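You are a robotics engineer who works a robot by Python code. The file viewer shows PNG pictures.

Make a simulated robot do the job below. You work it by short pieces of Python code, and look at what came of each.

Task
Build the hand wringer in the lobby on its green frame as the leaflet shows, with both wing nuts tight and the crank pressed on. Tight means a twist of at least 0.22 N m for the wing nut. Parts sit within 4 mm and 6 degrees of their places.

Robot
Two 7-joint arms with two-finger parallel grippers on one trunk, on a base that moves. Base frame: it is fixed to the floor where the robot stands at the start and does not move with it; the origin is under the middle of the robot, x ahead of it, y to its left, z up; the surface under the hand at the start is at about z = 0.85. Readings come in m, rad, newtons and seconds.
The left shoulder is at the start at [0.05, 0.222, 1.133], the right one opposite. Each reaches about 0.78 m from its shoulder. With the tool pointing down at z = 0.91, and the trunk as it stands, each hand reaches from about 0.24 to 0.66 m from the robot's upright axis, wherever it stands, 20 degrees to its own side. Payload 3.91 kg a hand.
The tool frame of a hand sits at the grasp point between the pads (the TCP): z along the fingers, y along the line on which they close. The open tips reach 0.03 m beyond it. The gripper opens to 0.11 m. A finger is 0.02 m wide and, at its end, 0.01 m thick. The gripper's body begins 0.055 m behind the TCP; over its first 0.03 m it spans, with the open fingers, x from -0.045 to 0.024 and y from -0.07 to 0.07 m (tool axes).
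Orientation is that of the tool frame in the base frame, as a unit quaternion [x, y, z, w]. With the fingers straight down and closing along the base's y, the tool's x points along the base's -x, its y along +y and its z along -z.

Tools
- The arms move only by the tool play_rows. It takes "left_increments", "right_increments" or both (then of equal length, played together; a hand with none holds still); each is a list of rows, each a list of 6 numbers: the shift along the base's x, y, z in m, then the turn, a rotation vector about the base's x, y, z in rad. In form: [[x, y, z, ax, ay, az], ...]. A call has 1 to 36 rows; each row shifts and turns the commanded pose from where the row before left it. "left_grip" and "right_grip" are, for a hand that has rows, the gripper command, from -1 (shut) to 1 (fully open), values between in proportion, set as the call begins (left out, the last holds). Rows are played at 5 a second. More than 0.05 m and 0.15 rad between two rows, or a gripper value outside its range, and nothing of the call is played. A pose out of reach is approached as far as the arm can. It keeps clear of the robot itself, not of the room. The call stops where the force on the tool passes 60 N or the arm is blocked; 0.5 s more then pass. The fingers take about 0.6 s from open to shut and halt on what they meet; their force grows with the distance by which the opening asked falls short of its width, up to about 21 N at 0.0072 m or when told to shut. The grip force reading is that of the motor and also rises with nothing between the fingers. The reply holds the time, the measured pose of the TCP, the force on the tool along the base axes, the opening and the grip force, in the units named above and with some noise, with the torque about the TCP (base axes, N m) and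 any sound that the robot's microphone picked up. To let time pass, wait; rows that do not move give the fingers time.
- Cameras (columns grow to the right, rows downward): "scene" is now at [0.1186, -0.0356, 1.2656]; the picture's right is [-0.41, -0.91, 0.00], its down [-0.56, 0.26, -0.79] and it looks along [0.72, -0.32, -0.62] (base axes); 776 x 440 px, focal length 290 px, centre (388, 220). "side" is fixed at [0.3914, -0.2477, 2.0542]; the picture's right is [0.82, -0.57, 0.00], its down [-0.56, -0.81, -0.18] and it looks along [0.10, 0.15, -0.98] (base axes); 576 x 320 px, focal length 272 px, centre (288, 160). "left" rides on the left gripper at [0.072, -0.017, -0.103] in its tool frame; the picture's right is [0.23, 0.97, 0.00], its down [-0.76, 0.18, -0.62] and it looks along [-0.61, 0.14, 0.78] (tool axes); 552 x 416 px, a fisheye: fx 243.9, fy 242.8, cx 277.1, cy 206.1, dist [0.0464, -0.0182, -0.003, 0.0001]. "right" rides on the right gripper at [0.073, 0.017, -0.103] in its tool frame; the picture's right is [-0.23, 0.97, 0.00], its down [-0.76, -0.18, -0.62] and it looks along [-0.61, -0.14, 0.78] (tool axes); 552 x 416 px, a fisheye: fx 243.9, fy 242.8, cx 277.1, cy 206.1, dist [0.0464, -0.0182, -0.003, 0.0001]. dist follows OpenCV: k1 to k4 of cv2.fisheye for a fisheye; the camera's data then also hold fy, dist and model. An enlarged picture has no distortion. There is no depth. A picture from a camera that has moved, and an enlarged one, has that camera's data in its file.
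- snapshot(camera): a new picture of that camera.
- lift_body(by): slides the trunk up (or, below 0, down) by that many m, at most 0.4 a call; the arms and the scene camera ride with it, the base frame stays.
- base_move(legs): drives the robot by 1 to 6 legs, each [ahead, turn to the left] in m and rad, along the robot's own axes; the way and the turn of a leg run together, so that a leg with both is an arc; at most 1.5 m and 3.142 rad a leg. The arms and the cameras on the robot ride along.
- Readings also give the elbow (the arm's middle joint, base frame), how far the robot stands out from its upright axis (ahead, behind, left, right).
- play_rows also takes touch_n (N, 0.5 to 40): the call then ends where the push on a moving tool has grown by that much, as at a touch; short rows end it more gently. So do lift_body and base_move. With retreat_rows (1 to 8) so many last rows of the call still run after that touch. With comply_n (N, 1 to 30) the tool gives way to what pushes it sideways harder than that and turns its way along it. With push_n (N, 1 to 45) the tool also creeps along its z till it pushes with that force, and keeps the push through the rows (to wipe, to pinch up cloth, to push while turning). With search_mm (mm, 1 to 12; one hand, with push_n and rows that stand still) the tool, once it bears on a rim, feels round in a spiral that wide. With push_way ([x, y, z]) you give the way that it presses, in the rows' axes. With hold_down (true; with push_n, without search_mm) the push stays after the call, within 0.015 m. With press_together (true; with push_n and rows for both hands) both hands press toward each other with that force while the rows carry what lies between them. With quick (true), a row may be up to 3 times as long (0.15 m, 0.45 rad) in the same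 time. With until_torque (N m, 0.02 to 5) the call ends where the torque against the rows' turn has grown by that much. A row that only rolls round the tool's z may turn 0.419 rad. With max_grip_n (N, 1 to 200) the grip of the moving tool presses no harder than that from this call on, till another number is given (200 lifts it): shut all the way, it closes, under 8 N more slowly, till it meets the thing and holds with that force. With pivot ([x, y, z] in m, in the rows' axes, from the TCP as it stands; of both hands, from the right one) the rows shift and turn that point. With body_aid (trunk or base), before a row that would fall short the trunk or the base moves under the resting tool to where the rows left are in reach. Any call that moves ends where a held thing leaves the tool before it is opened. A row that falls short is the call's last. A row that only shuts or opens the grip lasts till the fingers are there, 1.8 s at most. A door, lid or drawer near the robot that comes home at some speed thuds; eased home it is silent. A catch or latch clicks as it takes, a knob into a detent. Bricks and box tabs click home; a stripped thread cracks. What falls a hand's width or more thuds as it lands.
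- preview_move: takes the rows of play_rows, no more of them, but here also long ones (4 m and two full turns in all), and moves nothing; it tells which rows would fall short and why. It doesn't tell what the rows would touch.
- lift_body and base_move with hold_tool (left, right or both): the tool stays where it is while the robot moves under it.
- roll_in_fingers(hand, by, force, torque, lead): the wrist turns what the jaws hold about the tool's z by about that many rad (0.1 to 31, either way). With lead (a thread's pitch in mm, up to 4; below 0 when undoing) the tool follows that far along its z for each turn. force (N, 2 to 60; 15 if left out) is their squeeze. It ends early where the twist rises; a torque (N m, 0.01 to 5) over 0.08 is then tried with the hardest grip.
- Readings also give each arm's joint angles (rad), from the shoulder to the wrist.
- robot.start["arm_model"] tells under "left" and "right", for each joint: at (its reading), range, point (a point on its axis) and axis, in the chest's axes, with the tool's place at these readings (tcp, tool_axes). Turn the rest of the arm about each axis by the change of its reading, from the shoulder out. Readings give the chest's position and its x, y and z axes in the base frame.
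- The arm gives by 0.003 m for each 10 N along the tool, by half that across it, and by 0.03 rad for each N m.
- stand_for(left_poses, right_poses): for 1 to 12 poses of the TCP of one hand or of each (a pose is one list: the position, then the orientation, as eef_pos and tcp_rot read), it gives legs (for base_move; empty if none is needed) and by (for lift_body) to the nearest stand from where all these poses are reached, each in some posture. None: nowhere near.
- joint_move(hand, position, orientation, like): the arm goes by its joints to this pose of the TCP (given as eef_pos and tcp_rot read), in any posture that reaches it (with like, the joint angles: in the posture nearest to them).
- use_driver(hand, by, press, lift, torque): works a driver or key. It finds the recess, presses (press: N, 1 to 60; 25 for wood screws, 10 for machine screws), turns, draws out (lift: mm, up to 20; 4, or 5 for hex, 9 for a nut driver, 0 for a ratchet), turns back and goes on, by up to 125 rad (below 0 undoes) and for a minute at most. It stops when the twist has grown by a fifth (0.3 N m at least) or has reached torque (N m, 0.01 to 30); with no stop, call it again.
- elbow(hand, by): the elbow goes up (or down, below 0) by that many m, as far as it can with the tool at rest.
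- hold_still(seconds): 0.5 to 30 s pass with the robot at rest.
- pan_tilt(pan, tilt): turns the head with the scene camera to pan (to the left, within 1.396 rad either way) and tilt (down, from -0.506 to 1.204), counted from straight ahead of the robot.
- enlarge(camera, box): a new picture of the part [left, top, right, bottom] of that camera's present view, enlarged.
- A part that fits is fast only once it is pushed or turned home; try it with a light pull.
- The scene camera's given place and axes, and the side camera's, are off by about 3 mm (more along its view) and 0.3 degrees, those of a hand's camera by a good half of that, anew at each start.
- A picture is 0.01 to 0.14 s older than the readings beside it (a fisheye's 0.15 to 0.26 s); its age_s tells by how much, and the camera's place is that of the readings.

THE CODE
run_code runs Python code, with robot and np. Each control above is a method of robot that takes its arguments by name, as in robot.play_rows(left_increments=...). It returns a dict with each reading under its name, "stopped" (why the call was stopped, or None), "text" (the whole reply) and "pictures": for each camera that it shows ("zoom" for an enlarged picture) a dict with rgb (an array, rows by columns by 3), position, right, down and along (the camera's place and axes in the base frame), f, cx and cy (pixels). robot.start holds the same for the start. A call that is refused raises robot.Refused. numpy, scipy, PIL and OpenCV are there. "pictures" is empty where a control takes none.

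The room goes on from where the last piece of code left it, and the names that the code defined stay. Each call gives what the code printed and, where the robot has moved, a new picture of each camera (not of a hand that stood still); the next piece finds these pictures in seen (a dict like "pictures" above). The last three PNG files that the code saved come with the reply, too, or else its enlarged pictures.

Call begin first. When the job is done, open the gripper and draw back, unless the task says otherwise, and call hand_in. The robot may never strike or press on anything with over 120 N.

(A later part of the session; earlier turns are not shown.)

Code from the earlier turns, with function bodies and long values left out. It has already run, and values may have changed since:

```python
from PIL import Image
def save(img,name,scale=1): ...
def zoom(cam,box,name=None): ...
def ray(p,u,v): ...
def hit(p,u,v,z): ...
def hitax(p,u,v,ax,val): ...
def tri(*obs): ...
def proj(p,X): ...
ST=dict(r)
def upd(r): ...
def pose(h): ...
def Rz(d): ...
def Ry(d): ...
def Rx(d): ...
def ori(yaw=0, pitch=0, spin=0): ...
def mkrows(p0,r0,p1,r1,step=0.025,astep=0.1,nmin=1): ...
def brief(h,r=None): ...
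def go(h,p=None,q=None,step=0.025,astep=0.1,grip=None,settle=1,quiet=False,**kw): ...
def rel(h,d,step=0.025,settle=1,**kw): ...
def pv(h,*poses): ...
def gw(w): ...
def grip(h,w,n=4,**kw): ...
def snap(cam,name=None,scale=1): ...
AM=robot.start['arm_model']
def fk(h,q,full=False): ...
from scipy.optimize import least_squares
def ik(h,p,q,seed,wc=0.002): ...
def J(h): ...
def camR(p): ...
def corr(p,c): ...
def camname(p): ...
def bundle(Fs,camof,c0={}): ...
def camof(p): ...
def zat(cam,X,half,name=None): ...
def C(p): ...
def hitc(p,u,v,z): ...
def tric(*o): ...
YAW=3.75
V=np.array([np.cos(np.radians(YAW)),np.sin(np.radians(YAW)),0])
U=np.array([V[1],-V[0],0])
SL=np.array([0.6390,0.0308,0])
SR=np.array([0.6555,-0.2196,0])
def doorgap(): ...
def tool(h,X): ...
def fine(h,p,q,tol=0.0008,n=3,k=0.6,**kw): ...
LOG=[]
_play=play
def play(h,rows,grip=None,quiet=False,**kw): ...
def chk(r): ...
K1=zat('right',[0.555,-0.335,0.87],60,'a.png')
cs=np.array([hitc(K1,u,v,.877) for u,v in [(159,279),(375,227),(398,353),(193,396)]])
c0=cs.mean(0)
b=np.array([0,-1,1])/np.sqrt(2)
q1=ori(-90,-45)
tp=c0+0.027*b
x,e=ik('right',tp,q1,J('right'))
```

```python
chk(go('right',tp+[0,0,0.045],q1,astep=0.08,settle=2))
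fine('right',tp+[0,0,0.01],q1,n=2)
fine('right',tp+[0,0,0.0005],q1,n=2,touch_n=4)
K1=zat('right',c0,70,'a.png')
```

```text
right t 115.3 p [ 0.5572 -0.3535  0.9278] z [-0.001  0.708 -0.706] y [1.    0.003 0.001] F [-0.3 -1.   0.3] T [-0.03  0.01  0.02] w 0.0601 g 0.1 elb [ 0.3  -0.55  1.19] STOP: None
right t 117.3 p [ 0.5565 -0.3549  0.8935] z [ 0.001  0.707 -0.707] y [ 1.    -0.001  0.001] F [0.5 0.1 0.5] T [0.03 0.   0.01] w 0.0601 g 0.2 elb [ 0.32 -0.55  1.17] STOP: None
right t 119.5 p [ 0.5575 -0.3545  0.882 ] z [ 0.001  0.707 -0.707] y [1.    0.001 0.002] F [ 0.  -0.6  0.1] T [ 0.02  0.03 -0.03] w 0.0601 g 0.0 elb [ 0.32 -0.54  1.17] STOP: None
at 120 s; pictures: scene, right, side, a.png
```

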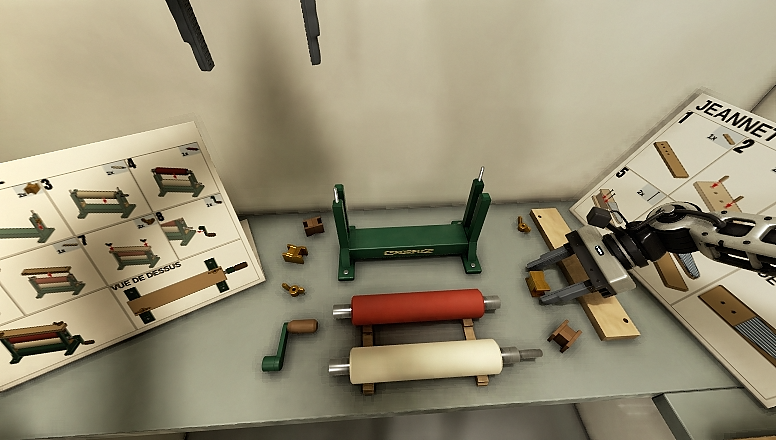

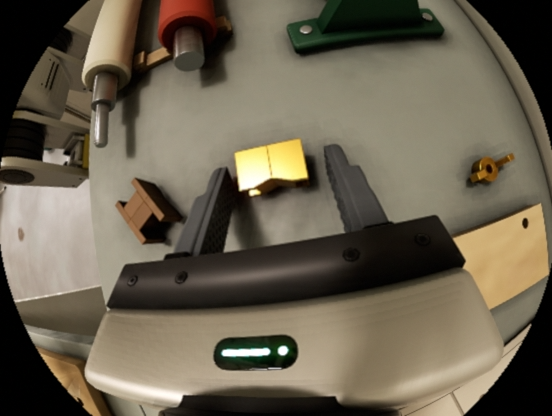

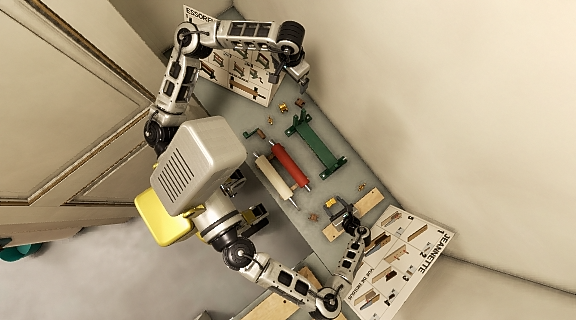

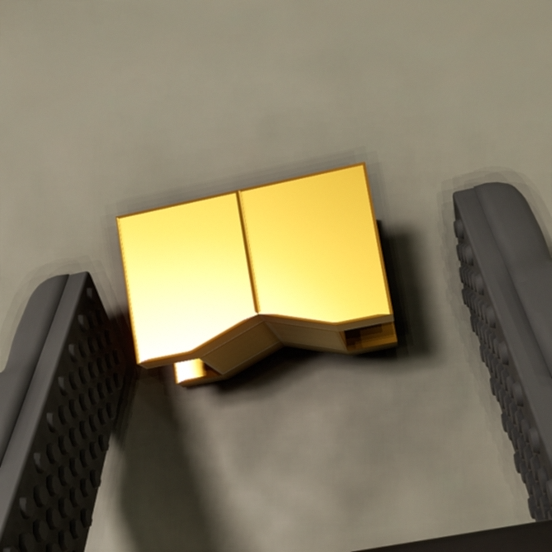

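```python
grip('right',0,n=6)
chk(rel('right',[0,0,0.03],step=0.008))
K1=zat('right',pose('right')[0]-0.025*b,70,'a.png')
p1=pose('right')[0]
chk(go('right',p1,q1*Rz(90),astep=0.09,settle=0))
chk(go('right',p1,q1*Rz(180),astep=0.09,settle=3))
K2=zat('right',pose('right')[0]-0.025*b,70,'b.png')
K3=zat('scene',pose('right')[0],100,'c.png')
```

```text
right t 121.1 p [ 0.5574 -0.3546  0.8821] z [-0.004  0.707 -0.707] y [ 1.     0.002 -0.004] F [ 0.9 -0.2 -1.1] T [ 0.   -0.02  0.  ] w 0.0395 g 21.0 elb [ 0.32 -0.54  1.17] STOP: None
right t 122.3 p [ 0.5564 -0.3545  0.9127] z [-0.002  0.707 -0.707] y [ 1.     0.002 -0.001] F [-0.2 -0.3 -1.8] T [-0.05  0.03  0.  ] w 0.0395 g 21.1 elb [ 0.31 -0.55  1.18] STOP: None
right t 126.2 p [ 0.5582 -0.3561  0.9119] z [ 0.009  0.706 -0.708] y [-0.001 -0.708 -0.706] F [ 0.4 -0.2 -1.9] T [-0.01  0.02 -0.03] w 0.0395 g 20.5 elb [ 0.32 -0.55  1.19] STOP: None
right t 130.5 p [ 0.5552 -0.3531  0.9126] z [ 0.     0.712 -0.702] y [-1.     0.005  0.005] F [0.3 0.5 0. ] T [-0.05  0.    0.03] w 0.0395 g 21.3 elb [ 0.32 -0.55  1.2 ] STOP: None
at 131 s; pictures: scene, right, side, a.png, b.png, c.png
```

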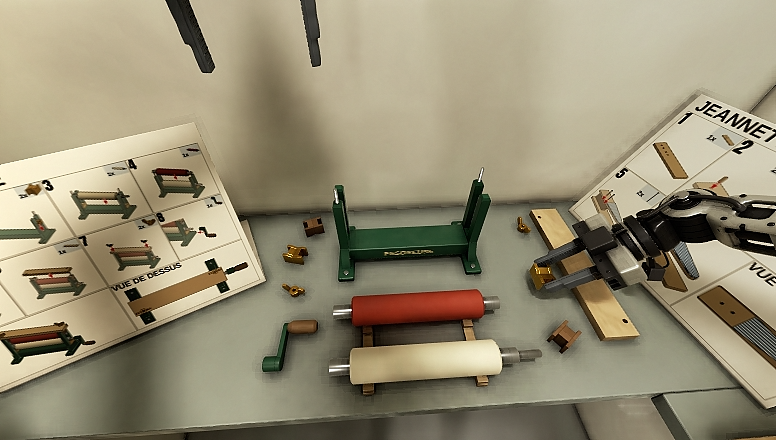

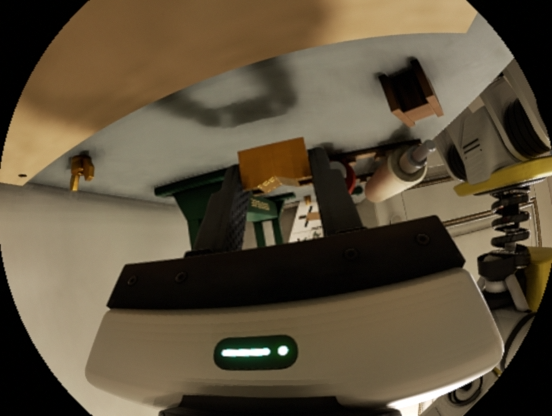

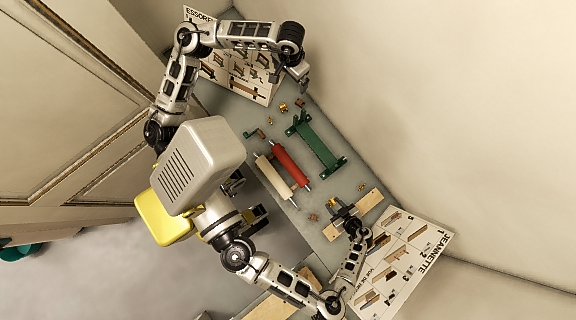

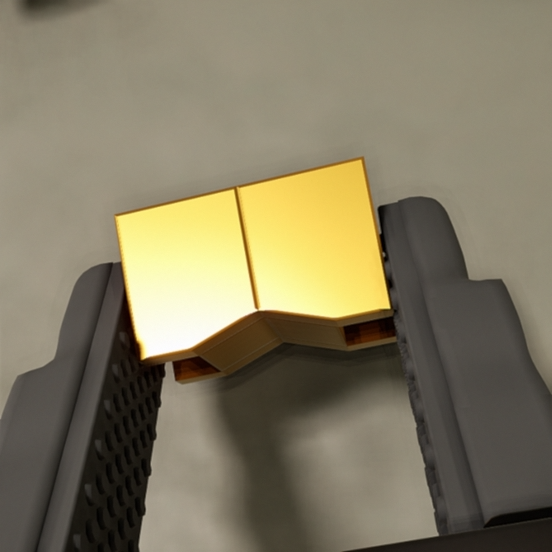

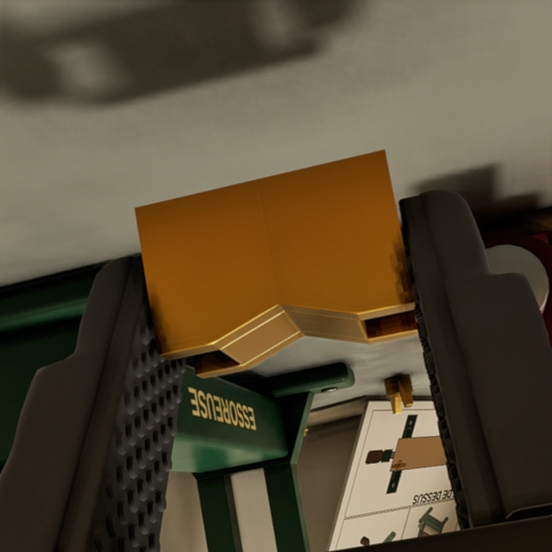

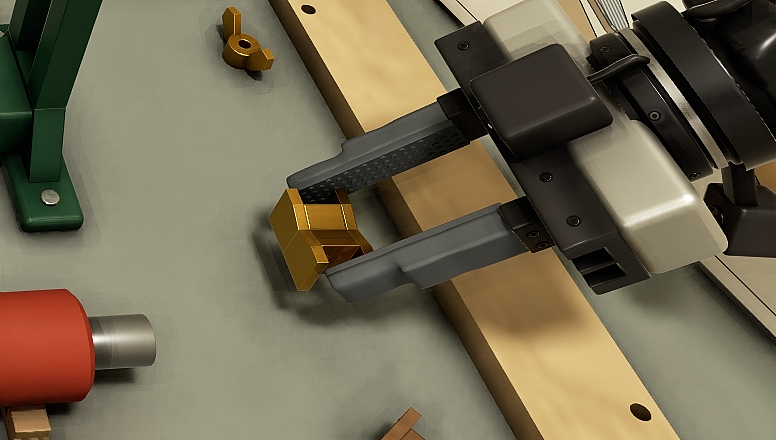

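```python
chk(rel('right',[0,0,-0.02],step=0.007))
rel('right',[0,0,-0.02],step=0.002,touch_n=3)
grip('right',0.06,n=4)
chk(rel('right',[0,-0.005,0.07],step=0.012,settle=1))
q2=ori(0,45,180);print(q2.as_matrix())
b2=np.array([-1,0,1])/np.sqrt(2)
tp2=np.array([0.555,-0.335,0.862])+0.027*b2
pv('right',(tp2+[0,0,0.08],q2),(tp2,q2),(SR+[-0.02,0,1.08],ori(YAW,45,180)),(SR+[-0.02,0,0.93],ori(YAW,45,180)))
print(J('right'))
for tgt in (tp2,SR+[-0.02,0,1.08],SR+[-0.02,0,0.93],SL+[-0.02,0,0.93]):
    x,e=ik('right',tgt,q2,J('right'));print(x,e,fk('right',x,True)[2][[3,5]].ravel())
```

```text
right t 131.5 p [ 0.555  -0.3527  0.8914] z [-0.001  0.712 -0.702] y [-1.     0.003  0.004] F [ 0.5 -0.3 -1.1] T [-0.07  0.01 -0.01] w 0.0395 g 21.3 elb [ 0.33 -0.54  1.2 ] STOP: None
right t 133.3 p [ 0.5565 -0.353   0.8827] z [-0.002  0.711 -0.703] y [-1.     0.002  0.006] F [ 0.1 -0.4  0.6] T [-0.06  0.02  0.03] w 0.0395 g 21.0 elb [ 0.33 -0.54  1.19] STOP: stopped in row 7 (right hand): the force on the tool changed by as much as was asked; the commanded pose now lies on the row's line, as far along as the tool got
right t 134.4 p [ 0.5546 -0.353   0.8819] z [-0.002  0.711 -0.703] y [-1.     0.002  0.006] F [-0.8 -0.1  0. ] T [ 0.05 -0.02 -0.01] w 0.0596 g 0.2 elb [ 0.33 -0.54  1.19] STOP: None
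right t 136.0 p [ 0.5551 -0.3569  0.9526] z [-0.002  0.711 -0.703] y [-1.     0.002  0.006] F [-0.3 -0.5  0.1] T [-0.02  0.    0.  ] w 0.0596 g 0.1 elb [ 0.31 -0.55  1.22] STOP: None
[[ 0.7071  0.      0.7071]
 [ 0.     -1.     -0.    ]
 [ 0.7071  0.     -0.7071]]
right hand would fall short: row 2, 3 (row 2: joint 5 at its end (1 is at the shoulder); short by 0.026 m and 0.0 rad; another posture of the arm reaches the last pose; with body_aid the robot looks for a place from which the rows are in reach)
[ 1.682  1.253 -2.149  1.59  -0.632  1.028  1.426]
[-0.3303  0.3388  0.0823  2.2325 -2.8623  1.1127  0.1438] 0.005772163819077763 [ 0.1248 -0.3762  0.9439  0.4022 -0.3422  1.0164]
[ 1.9668  0.8079 -2.0253  2.1692 -2.2587  1.1664  1.5698] 6.58253061144544e-05 [ 0.4016 -0.4793  1.2917  0.5012 -0.2196  1.2144]
[ 1.5294  0.7443 -2.0728  2.026  -2.735   1.1049  1.7663] 8.734974195909798e-05 [ 0.4268 -0.4654  1.1963  0.5012 -0.2196  1.0644]
[ 1.6738 -0.1952 -2.195   1.5488 -2.2884  1.1921  2.1035] 6.615374212335414e-05 [ 0.4859 -0.2032  1.2335  0.4847  0.0308  1.0644]
at 136 s; pictures: scene, right, side
```

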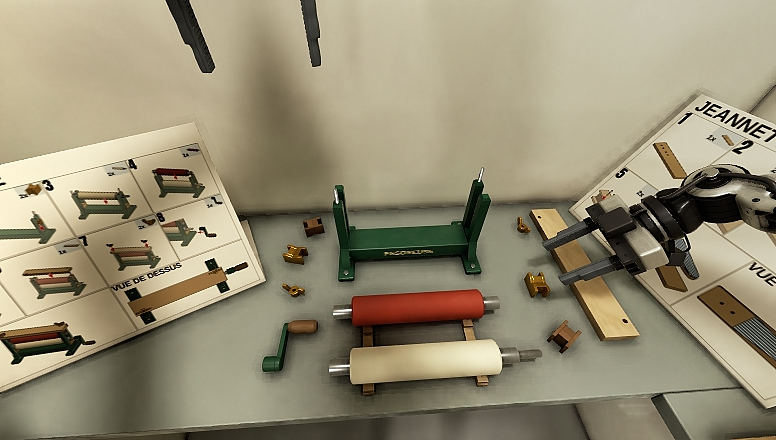

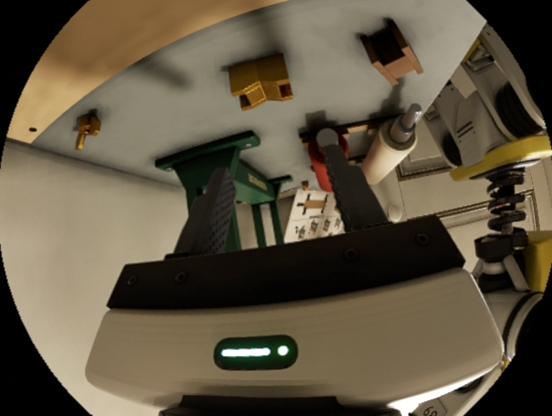

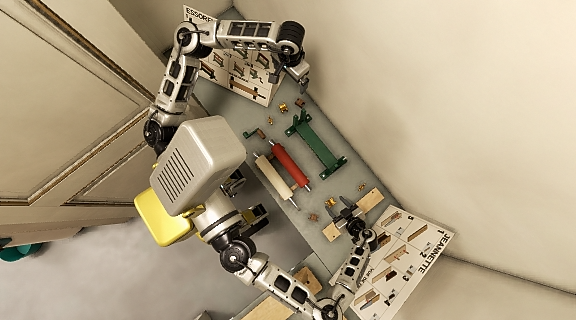

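```python
def ike(h,p,q,seed,ez,dz=0):
    rg=np.array(AM[h]['range']);seed=np.clip(seed,rg[:,0]+1e-3,rg[:,1]-1e-3)
    p=np.array(p)-[0,0,dz]
    def f(x):
        P_,Q,pts=fk(h,x,True);return np.r_[P_-p,0.2*(Q*q.inv()).as_rotvec(),0.05*(pts[3][2]+dz-ez),1e-4*(x-seed)]
    s=least_squares(f,seed,bounds=(rg[:,0],rg[:,1]))
    return s.x,np.linalg.norm(s.fun[:6]),fk(h,s.x,True)[2][3]+[0,0,dz]
for dz in (0,-0.1):
  for tgt in (tp2,SR+[-0.02,0,0.93]):
    for ez in (1.25,1.17,1.1,1.03):
        x,e,el=ike('right',tgt,ori(0,42,180),np.array([1.2,1.0,-1.7,2.0,-2.2,1.1,1.5]),ez,dz);print(dz,x.round(2),round(e,4),el.round(2))
```

```text
0 [-0.07  1.08 -0.49  2.23 -2.86  1.01  0.98] 0.0069 [ 0.2  -0.53  1.07]
0 [-0.16  0.99 -0.37  2.23 -2.86  1.03  0.87] 0.0056 [ 0.19 -0.52  1.04]
0 [-0.22  0.88 -0.26  2.23 -2.86  1.06  0.75] 0.0044 [ 0.17 -0.5   1.02]
0 [-0.27  0.74 -0.16  2.23 -2.86  1.1   0.59] 0.0035 [ 0.16 -0.47  1.  ]
0 [ 1.76  0.62 -2.34  2.01 -2.63  0.98  1.94] 0.0 [ 0.45 -0.44  1.25]
0 [ 1.39  0.79 -1.88  2.01 -2.67  1.14  1.59] 0.0 [ 0.42 -0.47  1.17]
0 [ 1.    0.81 -1.41  2.01 -2.74  1.26  1.32] 0.0 [ 0.38 -0.48  1.1 ]
0 [ 0.63  0.7  -0.96  2.01 -2.85  1.37  1.03] 0.0 [ 0.35 -0.46  1.03]
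-0.1 [ 2.08  1.32 -2.57  2.44 -2.7   0.97  1.53] 0.0004 [ 0.28 -0.56  1.14]
-0.1 [ 2.08  1.32 -2.57  2.44 -2.7   0.97  1.53] 0.0001 [ 0.28 -0.56  1.14]
-0.1 [ 1.4   1.43 -1.83  2.44 -2.66  1.05  1.35] 0.0 [ 0.26 -0.57  1.1 ]
-0.1 [ 0.17  1.3  -0.5   2.44 -2.63  1.18  1.09] 0.0 [ 0.23 -0.56  1.03]
-0.1 [ 2.18  0.57 -2.46  2.13 -2.31  0.88  1.88] 0.0 [ 0.42 -0.43  1.25]
-0.1 [ 1.86  0.78 -2.07  2.13 -2.34  1.13  1.61] 0.0 [ 0.41 -0.47  1.17]
-0.1 [ 1.51  0.85 -1.66  2.13 -2.41  1.31  1.41] 0.0 [ 0.41 -0.49  1.1 ]
-0.1 [ 1.13  0.82 -1.23  2.13 -2.5   1.47  1.21] 0.0 [ 0.4  -0.48  1.03]
at 136 s; pictures: none, as the robot has not moved
```

```python
chk(go('right',[0.55,-0.345,1.05],ori(0,10,180),astep=0.09,settle=0))
chk(go('right',[0.55,-0.335,1.06],ori(0,30,180),astep=0.09,settle=0))
r=upd(robot.lift_body(by=-0.09));brief('right');brief('left');print(doorgap())
TH=42
q2=ori(0,TH,180);b2=-q2.as_matrix()[:,2]
chk(go('right',np.array([0.555,-0.335,0.862])+0.027*b2+[0,0,0.05],q2,astep=0.08,settle=4))
K1=zat('right',[0.555,-0.335,0.87],60,'a.png');print(J('right'))
```

```text
right t 140.5 p [ 0.5494 -0.3452  1.0511] z [ 0.177  0.002 -0.984] y [ 0.004 -1.    -0.002] F [ 0.5 -0.4 -0.9] T [ 0.01  0.   -0.03] w 0.0596 g 0.0 elb [ 0.31 -0.55  1.27] STOP: None
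right t 141.7 p [ 0.5504 -0.3346  1.0607] z [ 0.497  0.003 -0.868] y [ 0.004 -1.    -0.001] F [0.1 0.2 0.3] T [0.02 0.   0.01] w 0.0596 g 0.1 elb [ 0.28 -0.56  1.25] STOP: None
right t 143.3 p [ 0.5511 -0.3358  0.973 ] z [ 0.496  0.003 -0.868] y [ 0.004 -1.    -0.001] F [-0.1  0.8  0. ] T [ 0.   -0.01  0.  ] w 0.0596 g 0.0 elb [ 0.28 -0.56  1.17] STOP: None
left t 143.3 p [0.6302 0.09   1.1618] z [-0.006  0.001 -1.   ] y [-0.167  0.986  0.002] F [ 0.7  0.4 -0.7] T [-0.01 -0.01 -0.03] w 0.11 g 0.1 elb [0.43 0.28 1.26] STOP: None
0.151
right t 144.9 p [ 0.5376 -0.3339  0.9309] z [ 0.67  -0.002 -0.742] y [-0.006 -1.    -0.002] F [ 0.2  0.1 -1.5] T [-0.01  0.01  0.02] w 0.0596 g 0.0 elb [ 0.25 -0.57  1.13] STOP: None
[ 1.995  1.433 -2.25   2.489 -2.464  1.077  1.314]
at 145 s; pictures: scene, right, left, side, a.png
```

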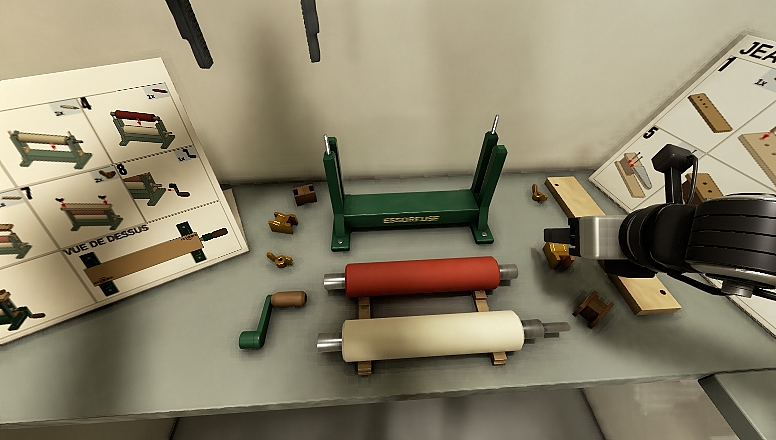

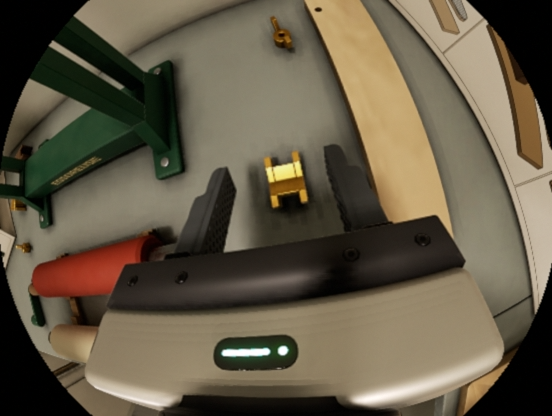

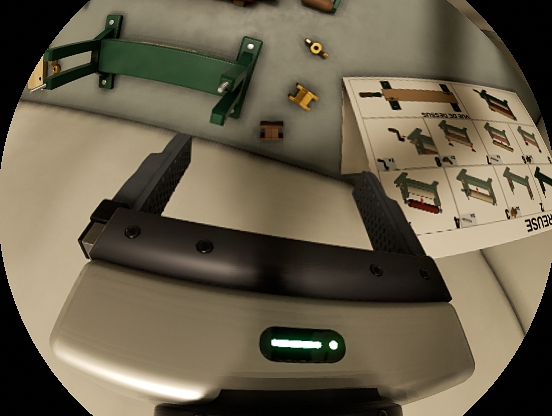

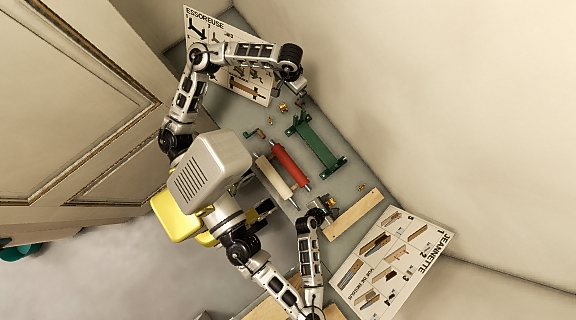

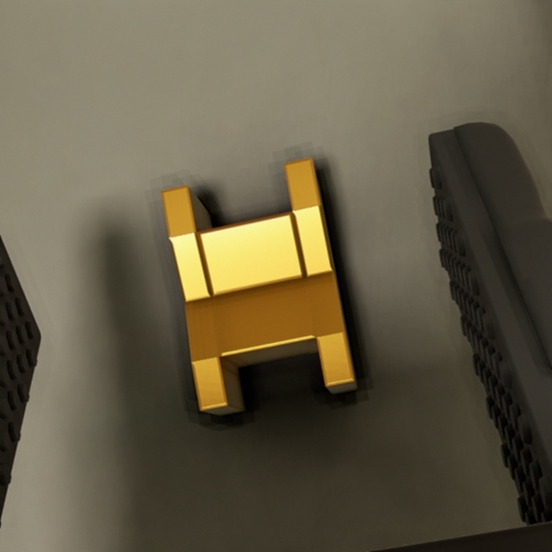

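```python
cs=np.array([hitc(K1,u,v,.8735) for u,v in [(163,191),(313,159),(354,381),(200,410)]]);print(cs,cs.mean(0))
a=cs[0]-cs[3]+cs[1]-cs[2];yw=np.degrees(np.arctan2(a[1],a[0]));print(yw)
c0=cs.mean(0)
q2=ori(yw,TH,180);b2=-q2.as_matrix()[:,2]
tp2=np.array([c0[0]+0.003,c0[1],0.8598])+0.03*b2
chk(go('right',tp2+[0,0,0.012],q2,step=0.012,settle=2,grip=gw(0.05)))
fine('right',tp2,q2,n=3,touch_n=4)
grip('right',0,n=6)
GP=pose('right')
chk(rel('right',[0,0,0.01],step=0.005,settle=3))
K1=zat('right',pose('right')[0]-0.025*b2,70,'a.png')
upd(robot.hold_still(seconds=4));brief('right')
K2=zat('right',pose('right')[0]-0.025*b2,70,'b.png')
```

```text
[[ 0.5758 -0.3206  0.8735]
 [ 0.5757 -0.3475  0.8735]
 [ 0.5365 -0.3475  0.8735]
 [ 0.5365 -0.3204  0.8735]] [ 0.5561 -0.334   0.8735]
-0.19572172164103482
right t 146.2 p [ 0.5384 -0.3351  0.8933] z [ 0.67  -0.002 -0.742] y [-0.006 -1.    -0.002] F [-0.2  0.3 -0.1] T [-0.01 -0.03  0.04] w 0.0497 g 0.1 elb [ 0.27 -0.57  1.13] STOP: None
right t 147.4 p [ 0.5387 -0.3333  0.8822] z [ 0.67  -0.002 -0.742] y [-0.006 -1.    -0.002] F [0.1 0.5 0.3] T [0.01 0.   0.03] w 0.0497 g 0.0 elb [ 0.27 -0.57  1.12] STOP: None
right t 149.0 p [ 0.5385 -0.3334  0.882 ] z [ 0.67  -0.    -0.742] y [ 0.003 -1.     0.003] F [ 0.5 -1.1  0.1] T [ 0.01 -0.02 -0.01] w 0.0273 g 21.3 elb [ 0.27 -0.57  1.12] STOP: None
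right t 150.1 p [ 0.5386 -0.3333  0.8912] z [ 0.67  -0.    -0.742] y [ 0.003 -1.     0.003] F [-0.5 -0.2 -0.6] T [ 0.02  0.03 -0.02] w 0.0273 g 21.2 elb [ 0.26 -0.56  1.12] STOP: None
right t 154.1 p [ 0.5386 -0.3333  0.8911] z [ 0.67  -0.    -0.742] y [ 0.003 -1.     0.003] F [ 0.7 -0.4 -1.1] T [-0.03  0.03 -0.02] w 0.0273 g 21.0 elb [ 0.26 -0.56  1.12] STOP: None
at 154 s; pictures: scene, right, side, a.png, b.png
```

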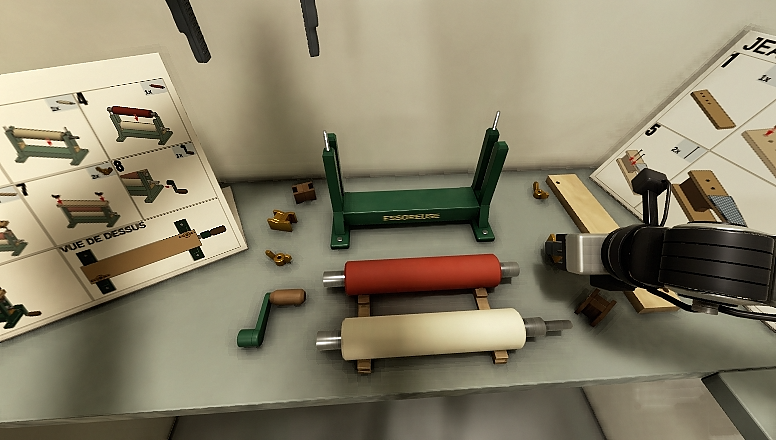

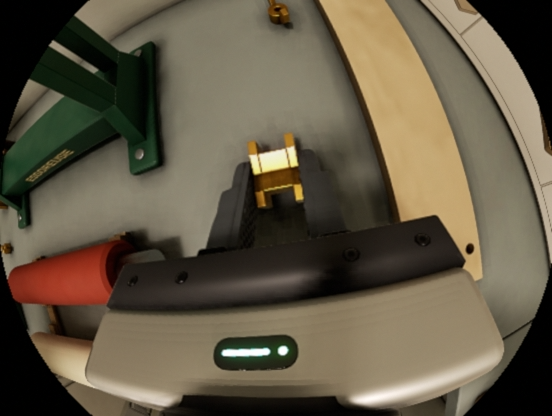

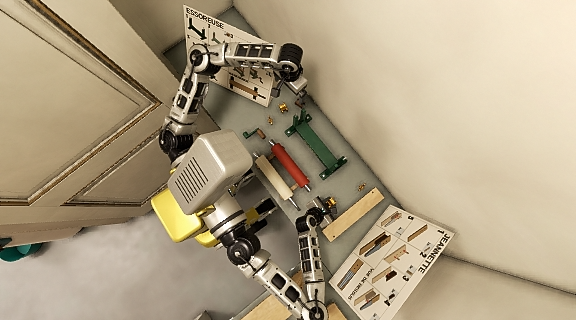

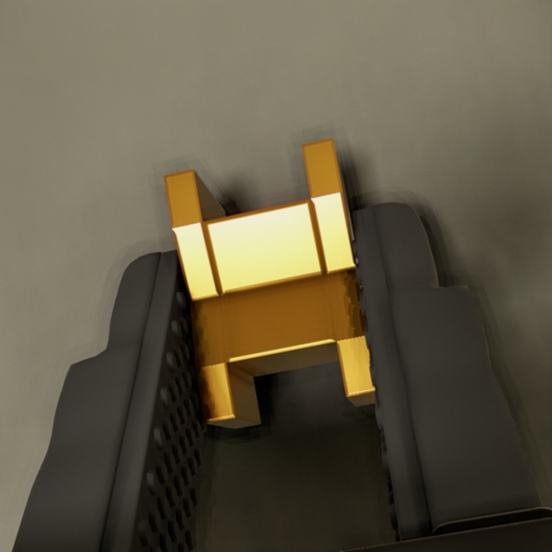

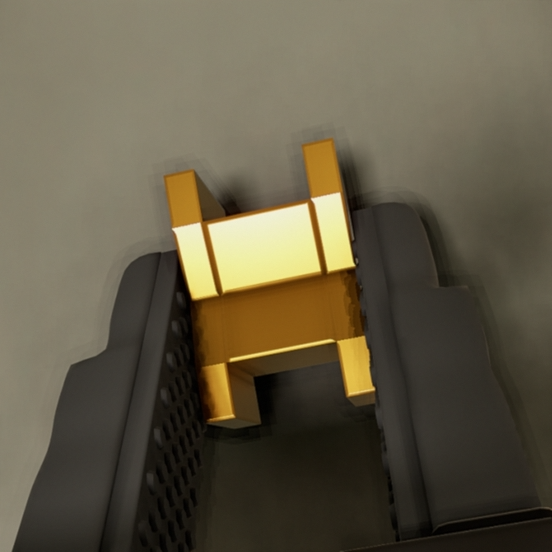

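```python
OB=GP[1].inv().apply(np.array([c0[0],c0[1],0.85])-GP[0]); OQ=GP[1].inv()*Rz(yw)
def tcp_for(X,qobj):
    q=qobj*OQ.inv();return np.array(X)-q.apply(OB),q
def obj(h):
    p,q=pose(h);return p+q.apply(OB),(q*OQ).as_euler('xyz',degrees=True)
W=[tcp_for([0.62,-0.325,0.92],Rz(0)),tcp_for([0.645,-0.31,1.055],Rz(YAW)),tcp_for(SR+[0,0,1.055],Rz(YAW))]
pv('right',*W,tcp_for(SR+[0,0,0.9],Rz(YAW)))
for p,q in W: chk(go('right',p,q,step=0.012,astep=0.05,settle=1))
fine('right',*tcp_for(SR+[0,0,1.05],Rz(YAW)));print(obj('right'))
K1=zat('right',SR+[0,0,1.04],70,'a.png')
K2=zat('scene',SR+[0,0,1.04],60,'b.png')
```

```text
every row is in reach
right t 156.2 p [ 0.6024 -0.3228  0.9537] z [ 0.668 -0.    -0.744] y [ 0.003 -1.     0.003] F [ 0.2  0.6 -1.8] T [ 0.   -0.01  0.02] w 0.0273 g 20.9 elb [ 0.31 -0.55  1.16] STOP: None
right t 159.0 p [ 0.6268 -0.3111  1.0872] z [ 0.665  0.045 -0.745] y [ 0.068 -0.998  0.   ] F [ 1.4 -0.1 -0.7] T [-0.02  0.02  0.02] w 0.0273 g 20.8 elb [ 0.32 -0.54  1.19] STOP: None
right t 161.0 p [ 0.64   -0.2202  1.0861] z [ 0.667  0.047 -0.743] y [ 0.072 -0.997  0.002] F [-0.1  0.  -1.2] T [0.02 0.03 0.  ] w 0.0273 g 21.4 elb [ 0.38 -0.49  1.23] STOP: None
right t 162.8 p [ 0.6381 -0.2204  1.0816] z [ 0.669  0.047 -0.742] y [ 0.072 -0.997  0.002] F [ 0.7  0.7 -0.8] T [-0.02  0.    0.01] w 0.0273 g 21.3 elb [ 0.38 -0.49  1.23] STOP: None
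(array([ 0.6557, -0.2197,  1.0496]), array([0.0736, 0.0044, 3.761 ]))
at 163 s; pictures: scene, right, side, a.png, b.png
```

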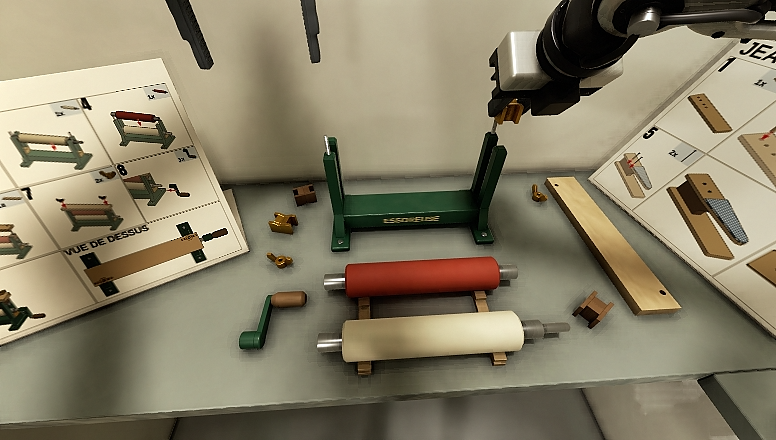

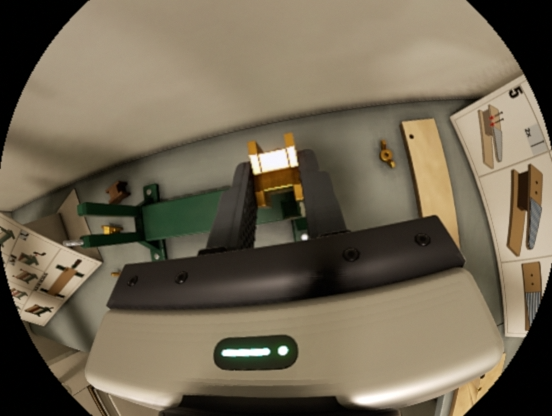

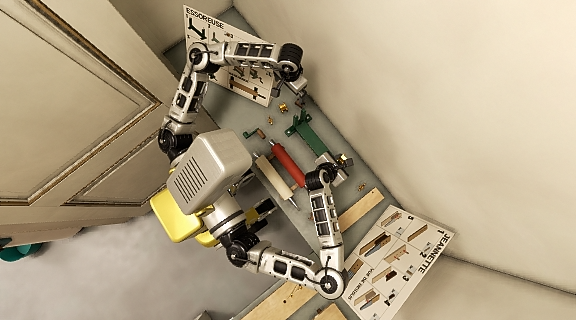

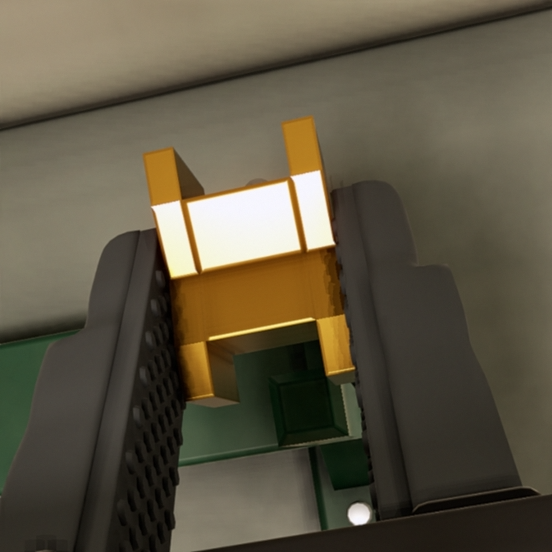

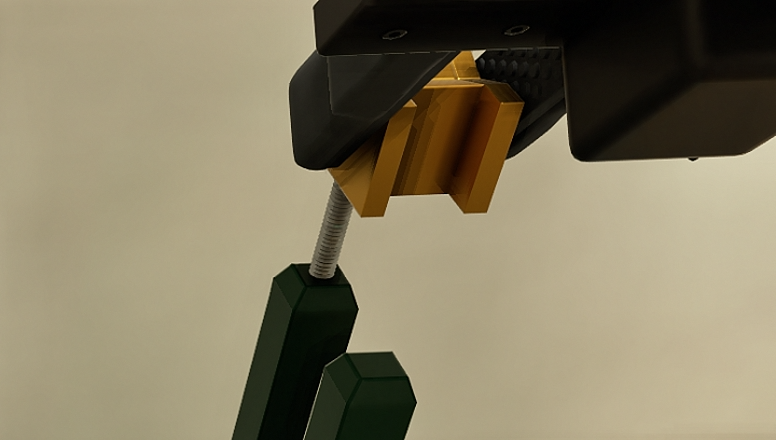

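```python
from PIL import ImageDraw
def overlay(p,polys,name,scale=2):
    im=Image.fromarray(p['rgb'].astype(np.uint8));im=im.resize((im.width*scale,im.height*scale),Image.LANCZOS);d=ImageDraw.Draw(im)
    for pts,col in polys:
        uv=(proj(C(p),pts)+0.5)*scale
        if len(uv)==1: x,y=uv[0];d.ellipse([x-3,y-3,x+3,y+3],outline=col)
        else: d.line([tuple(x) for x in np.vstack([uv,uv[:1]])],fill=col,width=1)
    im.save(name)
def rect(c,hv,hu,z): return np.array([[c[0],c[1],z]+a*hv*V+b_*hu*U for a,b_ in[(1,1),(1,-1),(-1,-1),(-1,1)]])
def circ(c,r,z): return np.array([[c[0]+r*np.cos(t),c[1]+r*np.sin(t),z] for t in np.linspace(0,2*np.pi,24,endpoint=False)])
chk(go('right',*tcp_for(SR+[0,0,1.02],Rz(YAW)),step=0.005,touch_n=3,settle=2))
fine('right',*tcp_for(SR+[0,0,1.02],Rz(YAW)),n=2,touch_n=3);print(obj('right'))
K1=zat('right',SR+[0,0,1.03],55)
o=obj('right')[0]
overlay(K1,[(rect(SR-0.02*V,.008,.008,1.009),'red'),(rect(SR+0.02*V,.008,.008,1.009),'red'),(circ(SR+0.02*V,.003,1.043),'red'),(rect(o,.0197,.0136,o[2]+.0235),'cyan'),(rect(o,.0197,.0136,o[2]),'blue')],'a.png')
K2=zat('scene',SR+[0,0,1.03],40,'b.png')
```

```text
right t 164.8 p [ 0.6388 -0.2199  1.0527] z [ 0.672  0.043 -0.739] y [ 0.074 -0.997  0.009] F [-0.1  0.3 -1.5] T [-0.06  0.05  0.  ] w 0.0273 g 20.9 elb [ 0.38 -0.49  1.21] STOP: None
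right t 166.8 p [ 0.6372 -0.2228  1.0522] z [ 0.672  0.051 -0.739] y [ 0.075 -0.997 -0.001] F [ 0.4  0.3 -1.2] T [ 0.02  0.   -0.02] w 0.0273 g 20.7 elb [ 0.38 -0.49  1.21] STOP: None
(array([ 0.6549, -0.222 ,  1.0203]), array([ 0.2383, -0.2557,  3.9509]))
at 167 s; pictures: scene, right, side, a.png, b.png
```

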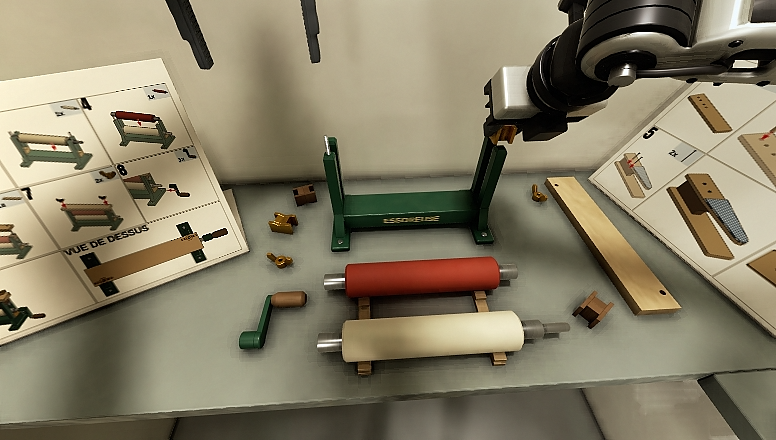

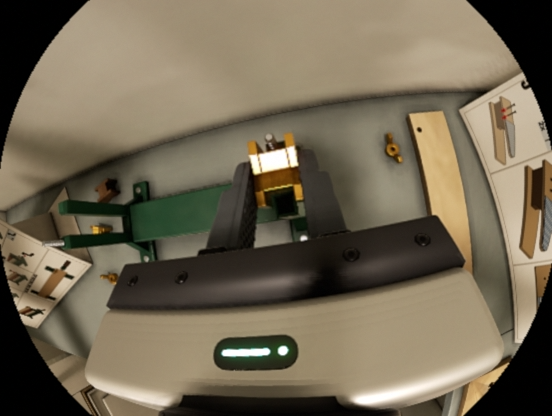

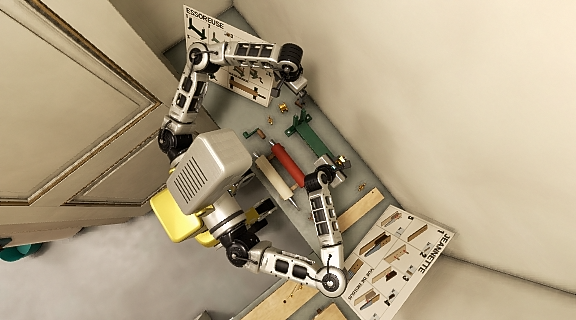

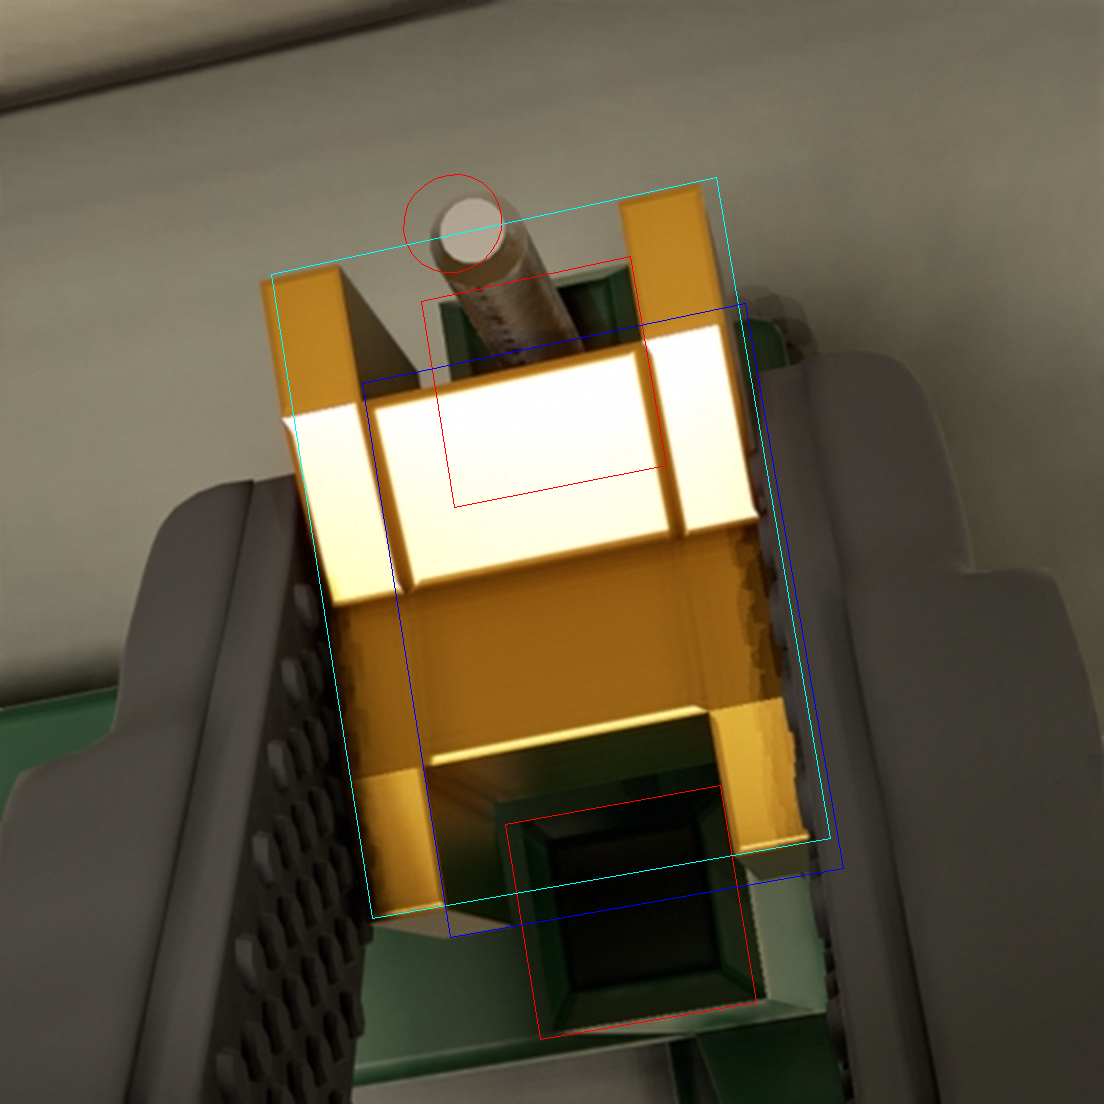

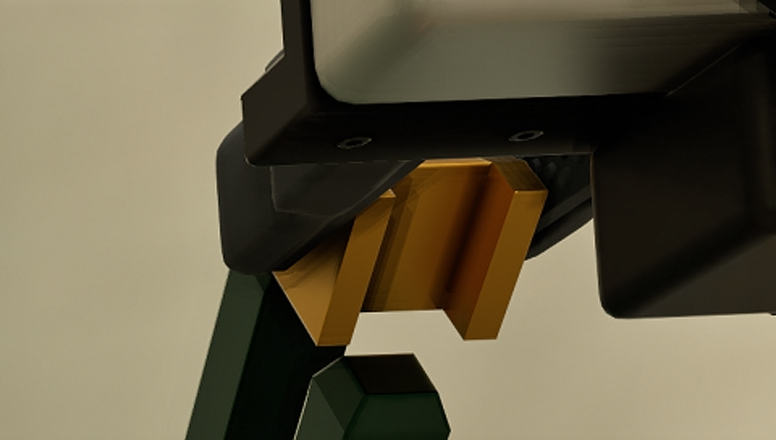

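```python
def meanF(h):
    return np.array(ST.get(h+'_mean force',ST[h+'_wrist_force']))
def descend(h,dz,ref=None,seg=0.015,step=0.003,touch=5,F0=None,gain=0.00012,direction=None,verbose=True):
    # goes down by dz in segments, yielding sideways to the measured force
    dn=np.array([0,0,-1.]) if direction is None else np.array(direction)
    play(h,[[0]*6]*3,quiet=True)
    F0=meanF(h) if F0 is None else F0
    ps=pose(h)[0];ref=ps.copy() if ref is None else np.array(ref,float)
    while True:
        p=pose(h)[0];left=dz-(p-ps)@dn
        if left<0.0008: return False
        f=meanF(h)-F0;fl=f-dn*(f@dn)
        e=ref-p;e=e-dn*(e@dn)
        if np.linalg.norm(fl)>1.2: lat=gain*fl
        else: lat=0.5*e
        r=rel(h,dn*min(seg,left)+lat,step=step,settle=3,touch_n=touch,quiet=True)
        if verbose: print('  p',pose(h)[0],'dF',(meanF(h)-F0).round(1))
        if r['stopped']: return True
descend('right',0.045,seg=0.01);print(obj('right'))
K2=zat('scene',SR+[0,0,1.0],70,'b.png')
```

```text
p [ 0.6376 -0.2206  1.0412] dF [0.9 0.5 0.7]
  p [ 0.6382 -0.2219  1.032 ] dF [2.8 1.8 1.4]
  p [ 0.6371 -0.2205  1.0225] dF [-0.6  0.5  0.6]
right t 174.0 p [ 0.6377 -0.221   1.0128] z [ 0.667  0.05  -0.743] y [ 0.073 -0.997 -0.002] F [-0.7  0.  -1.5] T [ 0.    0.03 -0.02] w 0.0273 g 20.9 elb [ 0.39 -0.49  1.2 ] STOP: stopped in row 6 (right hand): the force on the tool changed by as much as was asked; the commanded pose now lies on the row's line, as far along as the tool got
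  p [ 0.6377 -0.221   1.0128] dF [0.8 5.  0.8]
(array([ 0.6552, -0.2202,  0.9808]), array([0.2906, 0.1049, 3.8449]))
at 174 s; pictures: scene, right, side, b.png
```

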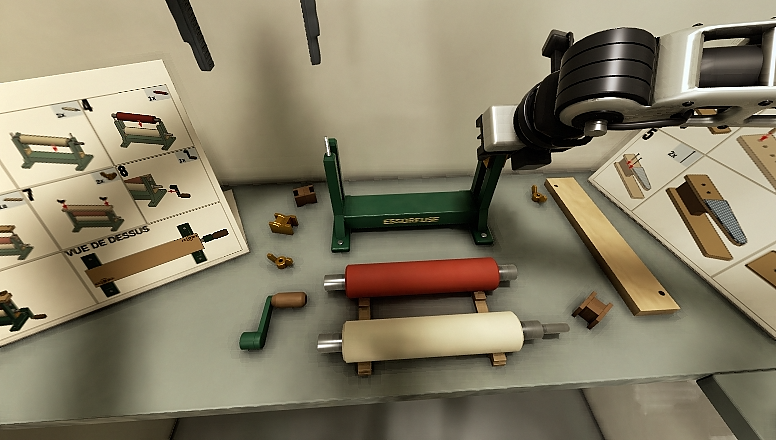

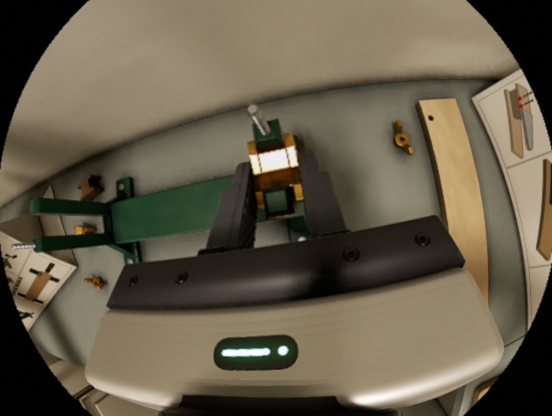

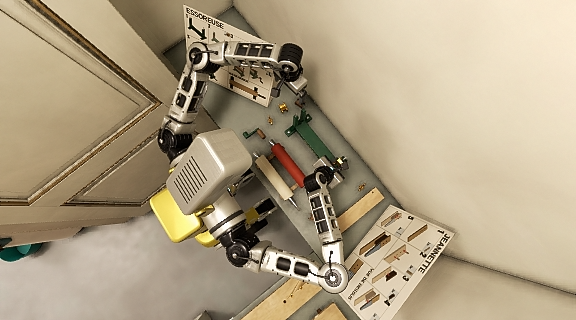

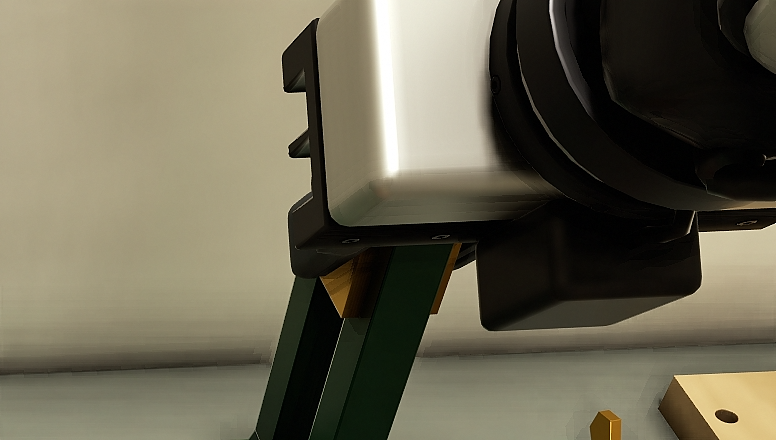

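```python
def upd(r):
    for h in('left','right'): ST.pop(h+'_mean force',None)
    for k,v in r.items():
        if k not in('pictures',): ST[k]=v
    return r
def descend(h,dz,ref=None,seg=0.015,step=0.003,touch=6,F0=None,gain=0.00012,direction=None,verbose=True,fstop=3.0,maxit=25):
    dn=np.array([0,0,-1.]) if direction is None else np.array(direction)
    play(h,[[0]*6]*3,quiet=True)
    F0=meanF(h) if F0 is None else np.array(F0)
    ps=pose(h)[0];ref=ps.copy() if ref is None else np.array(ref,float);nst=0
    for it in range(maxit):
        p=pose(h)[0];left=dz-(p-ps)@dn
        if left<0.0012: return False
        f=meanF(h)-F0;fl=f-dn*(f@dn)
        e=ref-p;e=e-dn*(e@dn)
        lat=gain*fl if np.linalg.norm(fl)>1.2 else 0.4*e
        d=dn*min(seg,left)+lat;n=max(1,int(np.ceil(np.linalg.norm(d)/step)))
        r=_play(h,[list(map(float,np.r_[d/n,0,0,0]))]*n+[[0]*6]*3,quiet=True,touch_n=touch);LOG.append(r['text'])
        s=r['stopped']
        if s: _play(h,[[0]*6]*3,quiet=True)
        adv=(pose(h)[0]-p)@dn
        if verbose: print('  p',pose(h)[0],'dF',(meanF(h)-F0).round(1),'w',ST[h+'_gripper_width'],'stop' if s else '',[l for l in r['text'].split('\n') if 'sound' in l or 'heard' in l])
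        if s and 'changed by as much' not in s: print(s);return True
        if s and adv<0.001:
            nst+=1
            if nst>=1: return True
        if -(meanF(h)-F0)@dn>fstop*3: return True
descend('right',0.09,seg=0.015,F0=[0,0,-1.2],ref=[0.6375,-0.2207,0]);print(obj('right'))
K2=zat('scene',SR+[0,0,0.95],90,'b.png')
```

```text
p [ 0.6383 -0.221   0.9987] dF [ 0.2  0.8 -0.3] w 0.0273  []
  p [ 0.6386 -0.2222  0.9846] dF [2.  1.5 0.9] w 0.0273  []
  p [ 0.6373 -0.2206  0.9678] dF [2.9 0.5 0.5] w 0.0273  []
  p [ 0.6384 -0.2218  0.9541] dF [0.6 4.1 1.4] w 0.0273  []
  p [ 0.6375 -0.2219  0.9386] dF [3.  0.2 0.9] w 0.0273  []
  p [ 0.6375 -0.2222  0.9322] dF [-0.1 -0.3  1.6] w 0.0273 stop []
  p [ 0.6374 -0.2201  0.9331] dF [0.4 0.4 1. ] w 0.0273 stop []
(array([ 0.6549, -0.2193,  0.9011]), array([0.2496, 0.106 , 3.9517]))
at 189 s; pictures: scene, right, side, b.png
```

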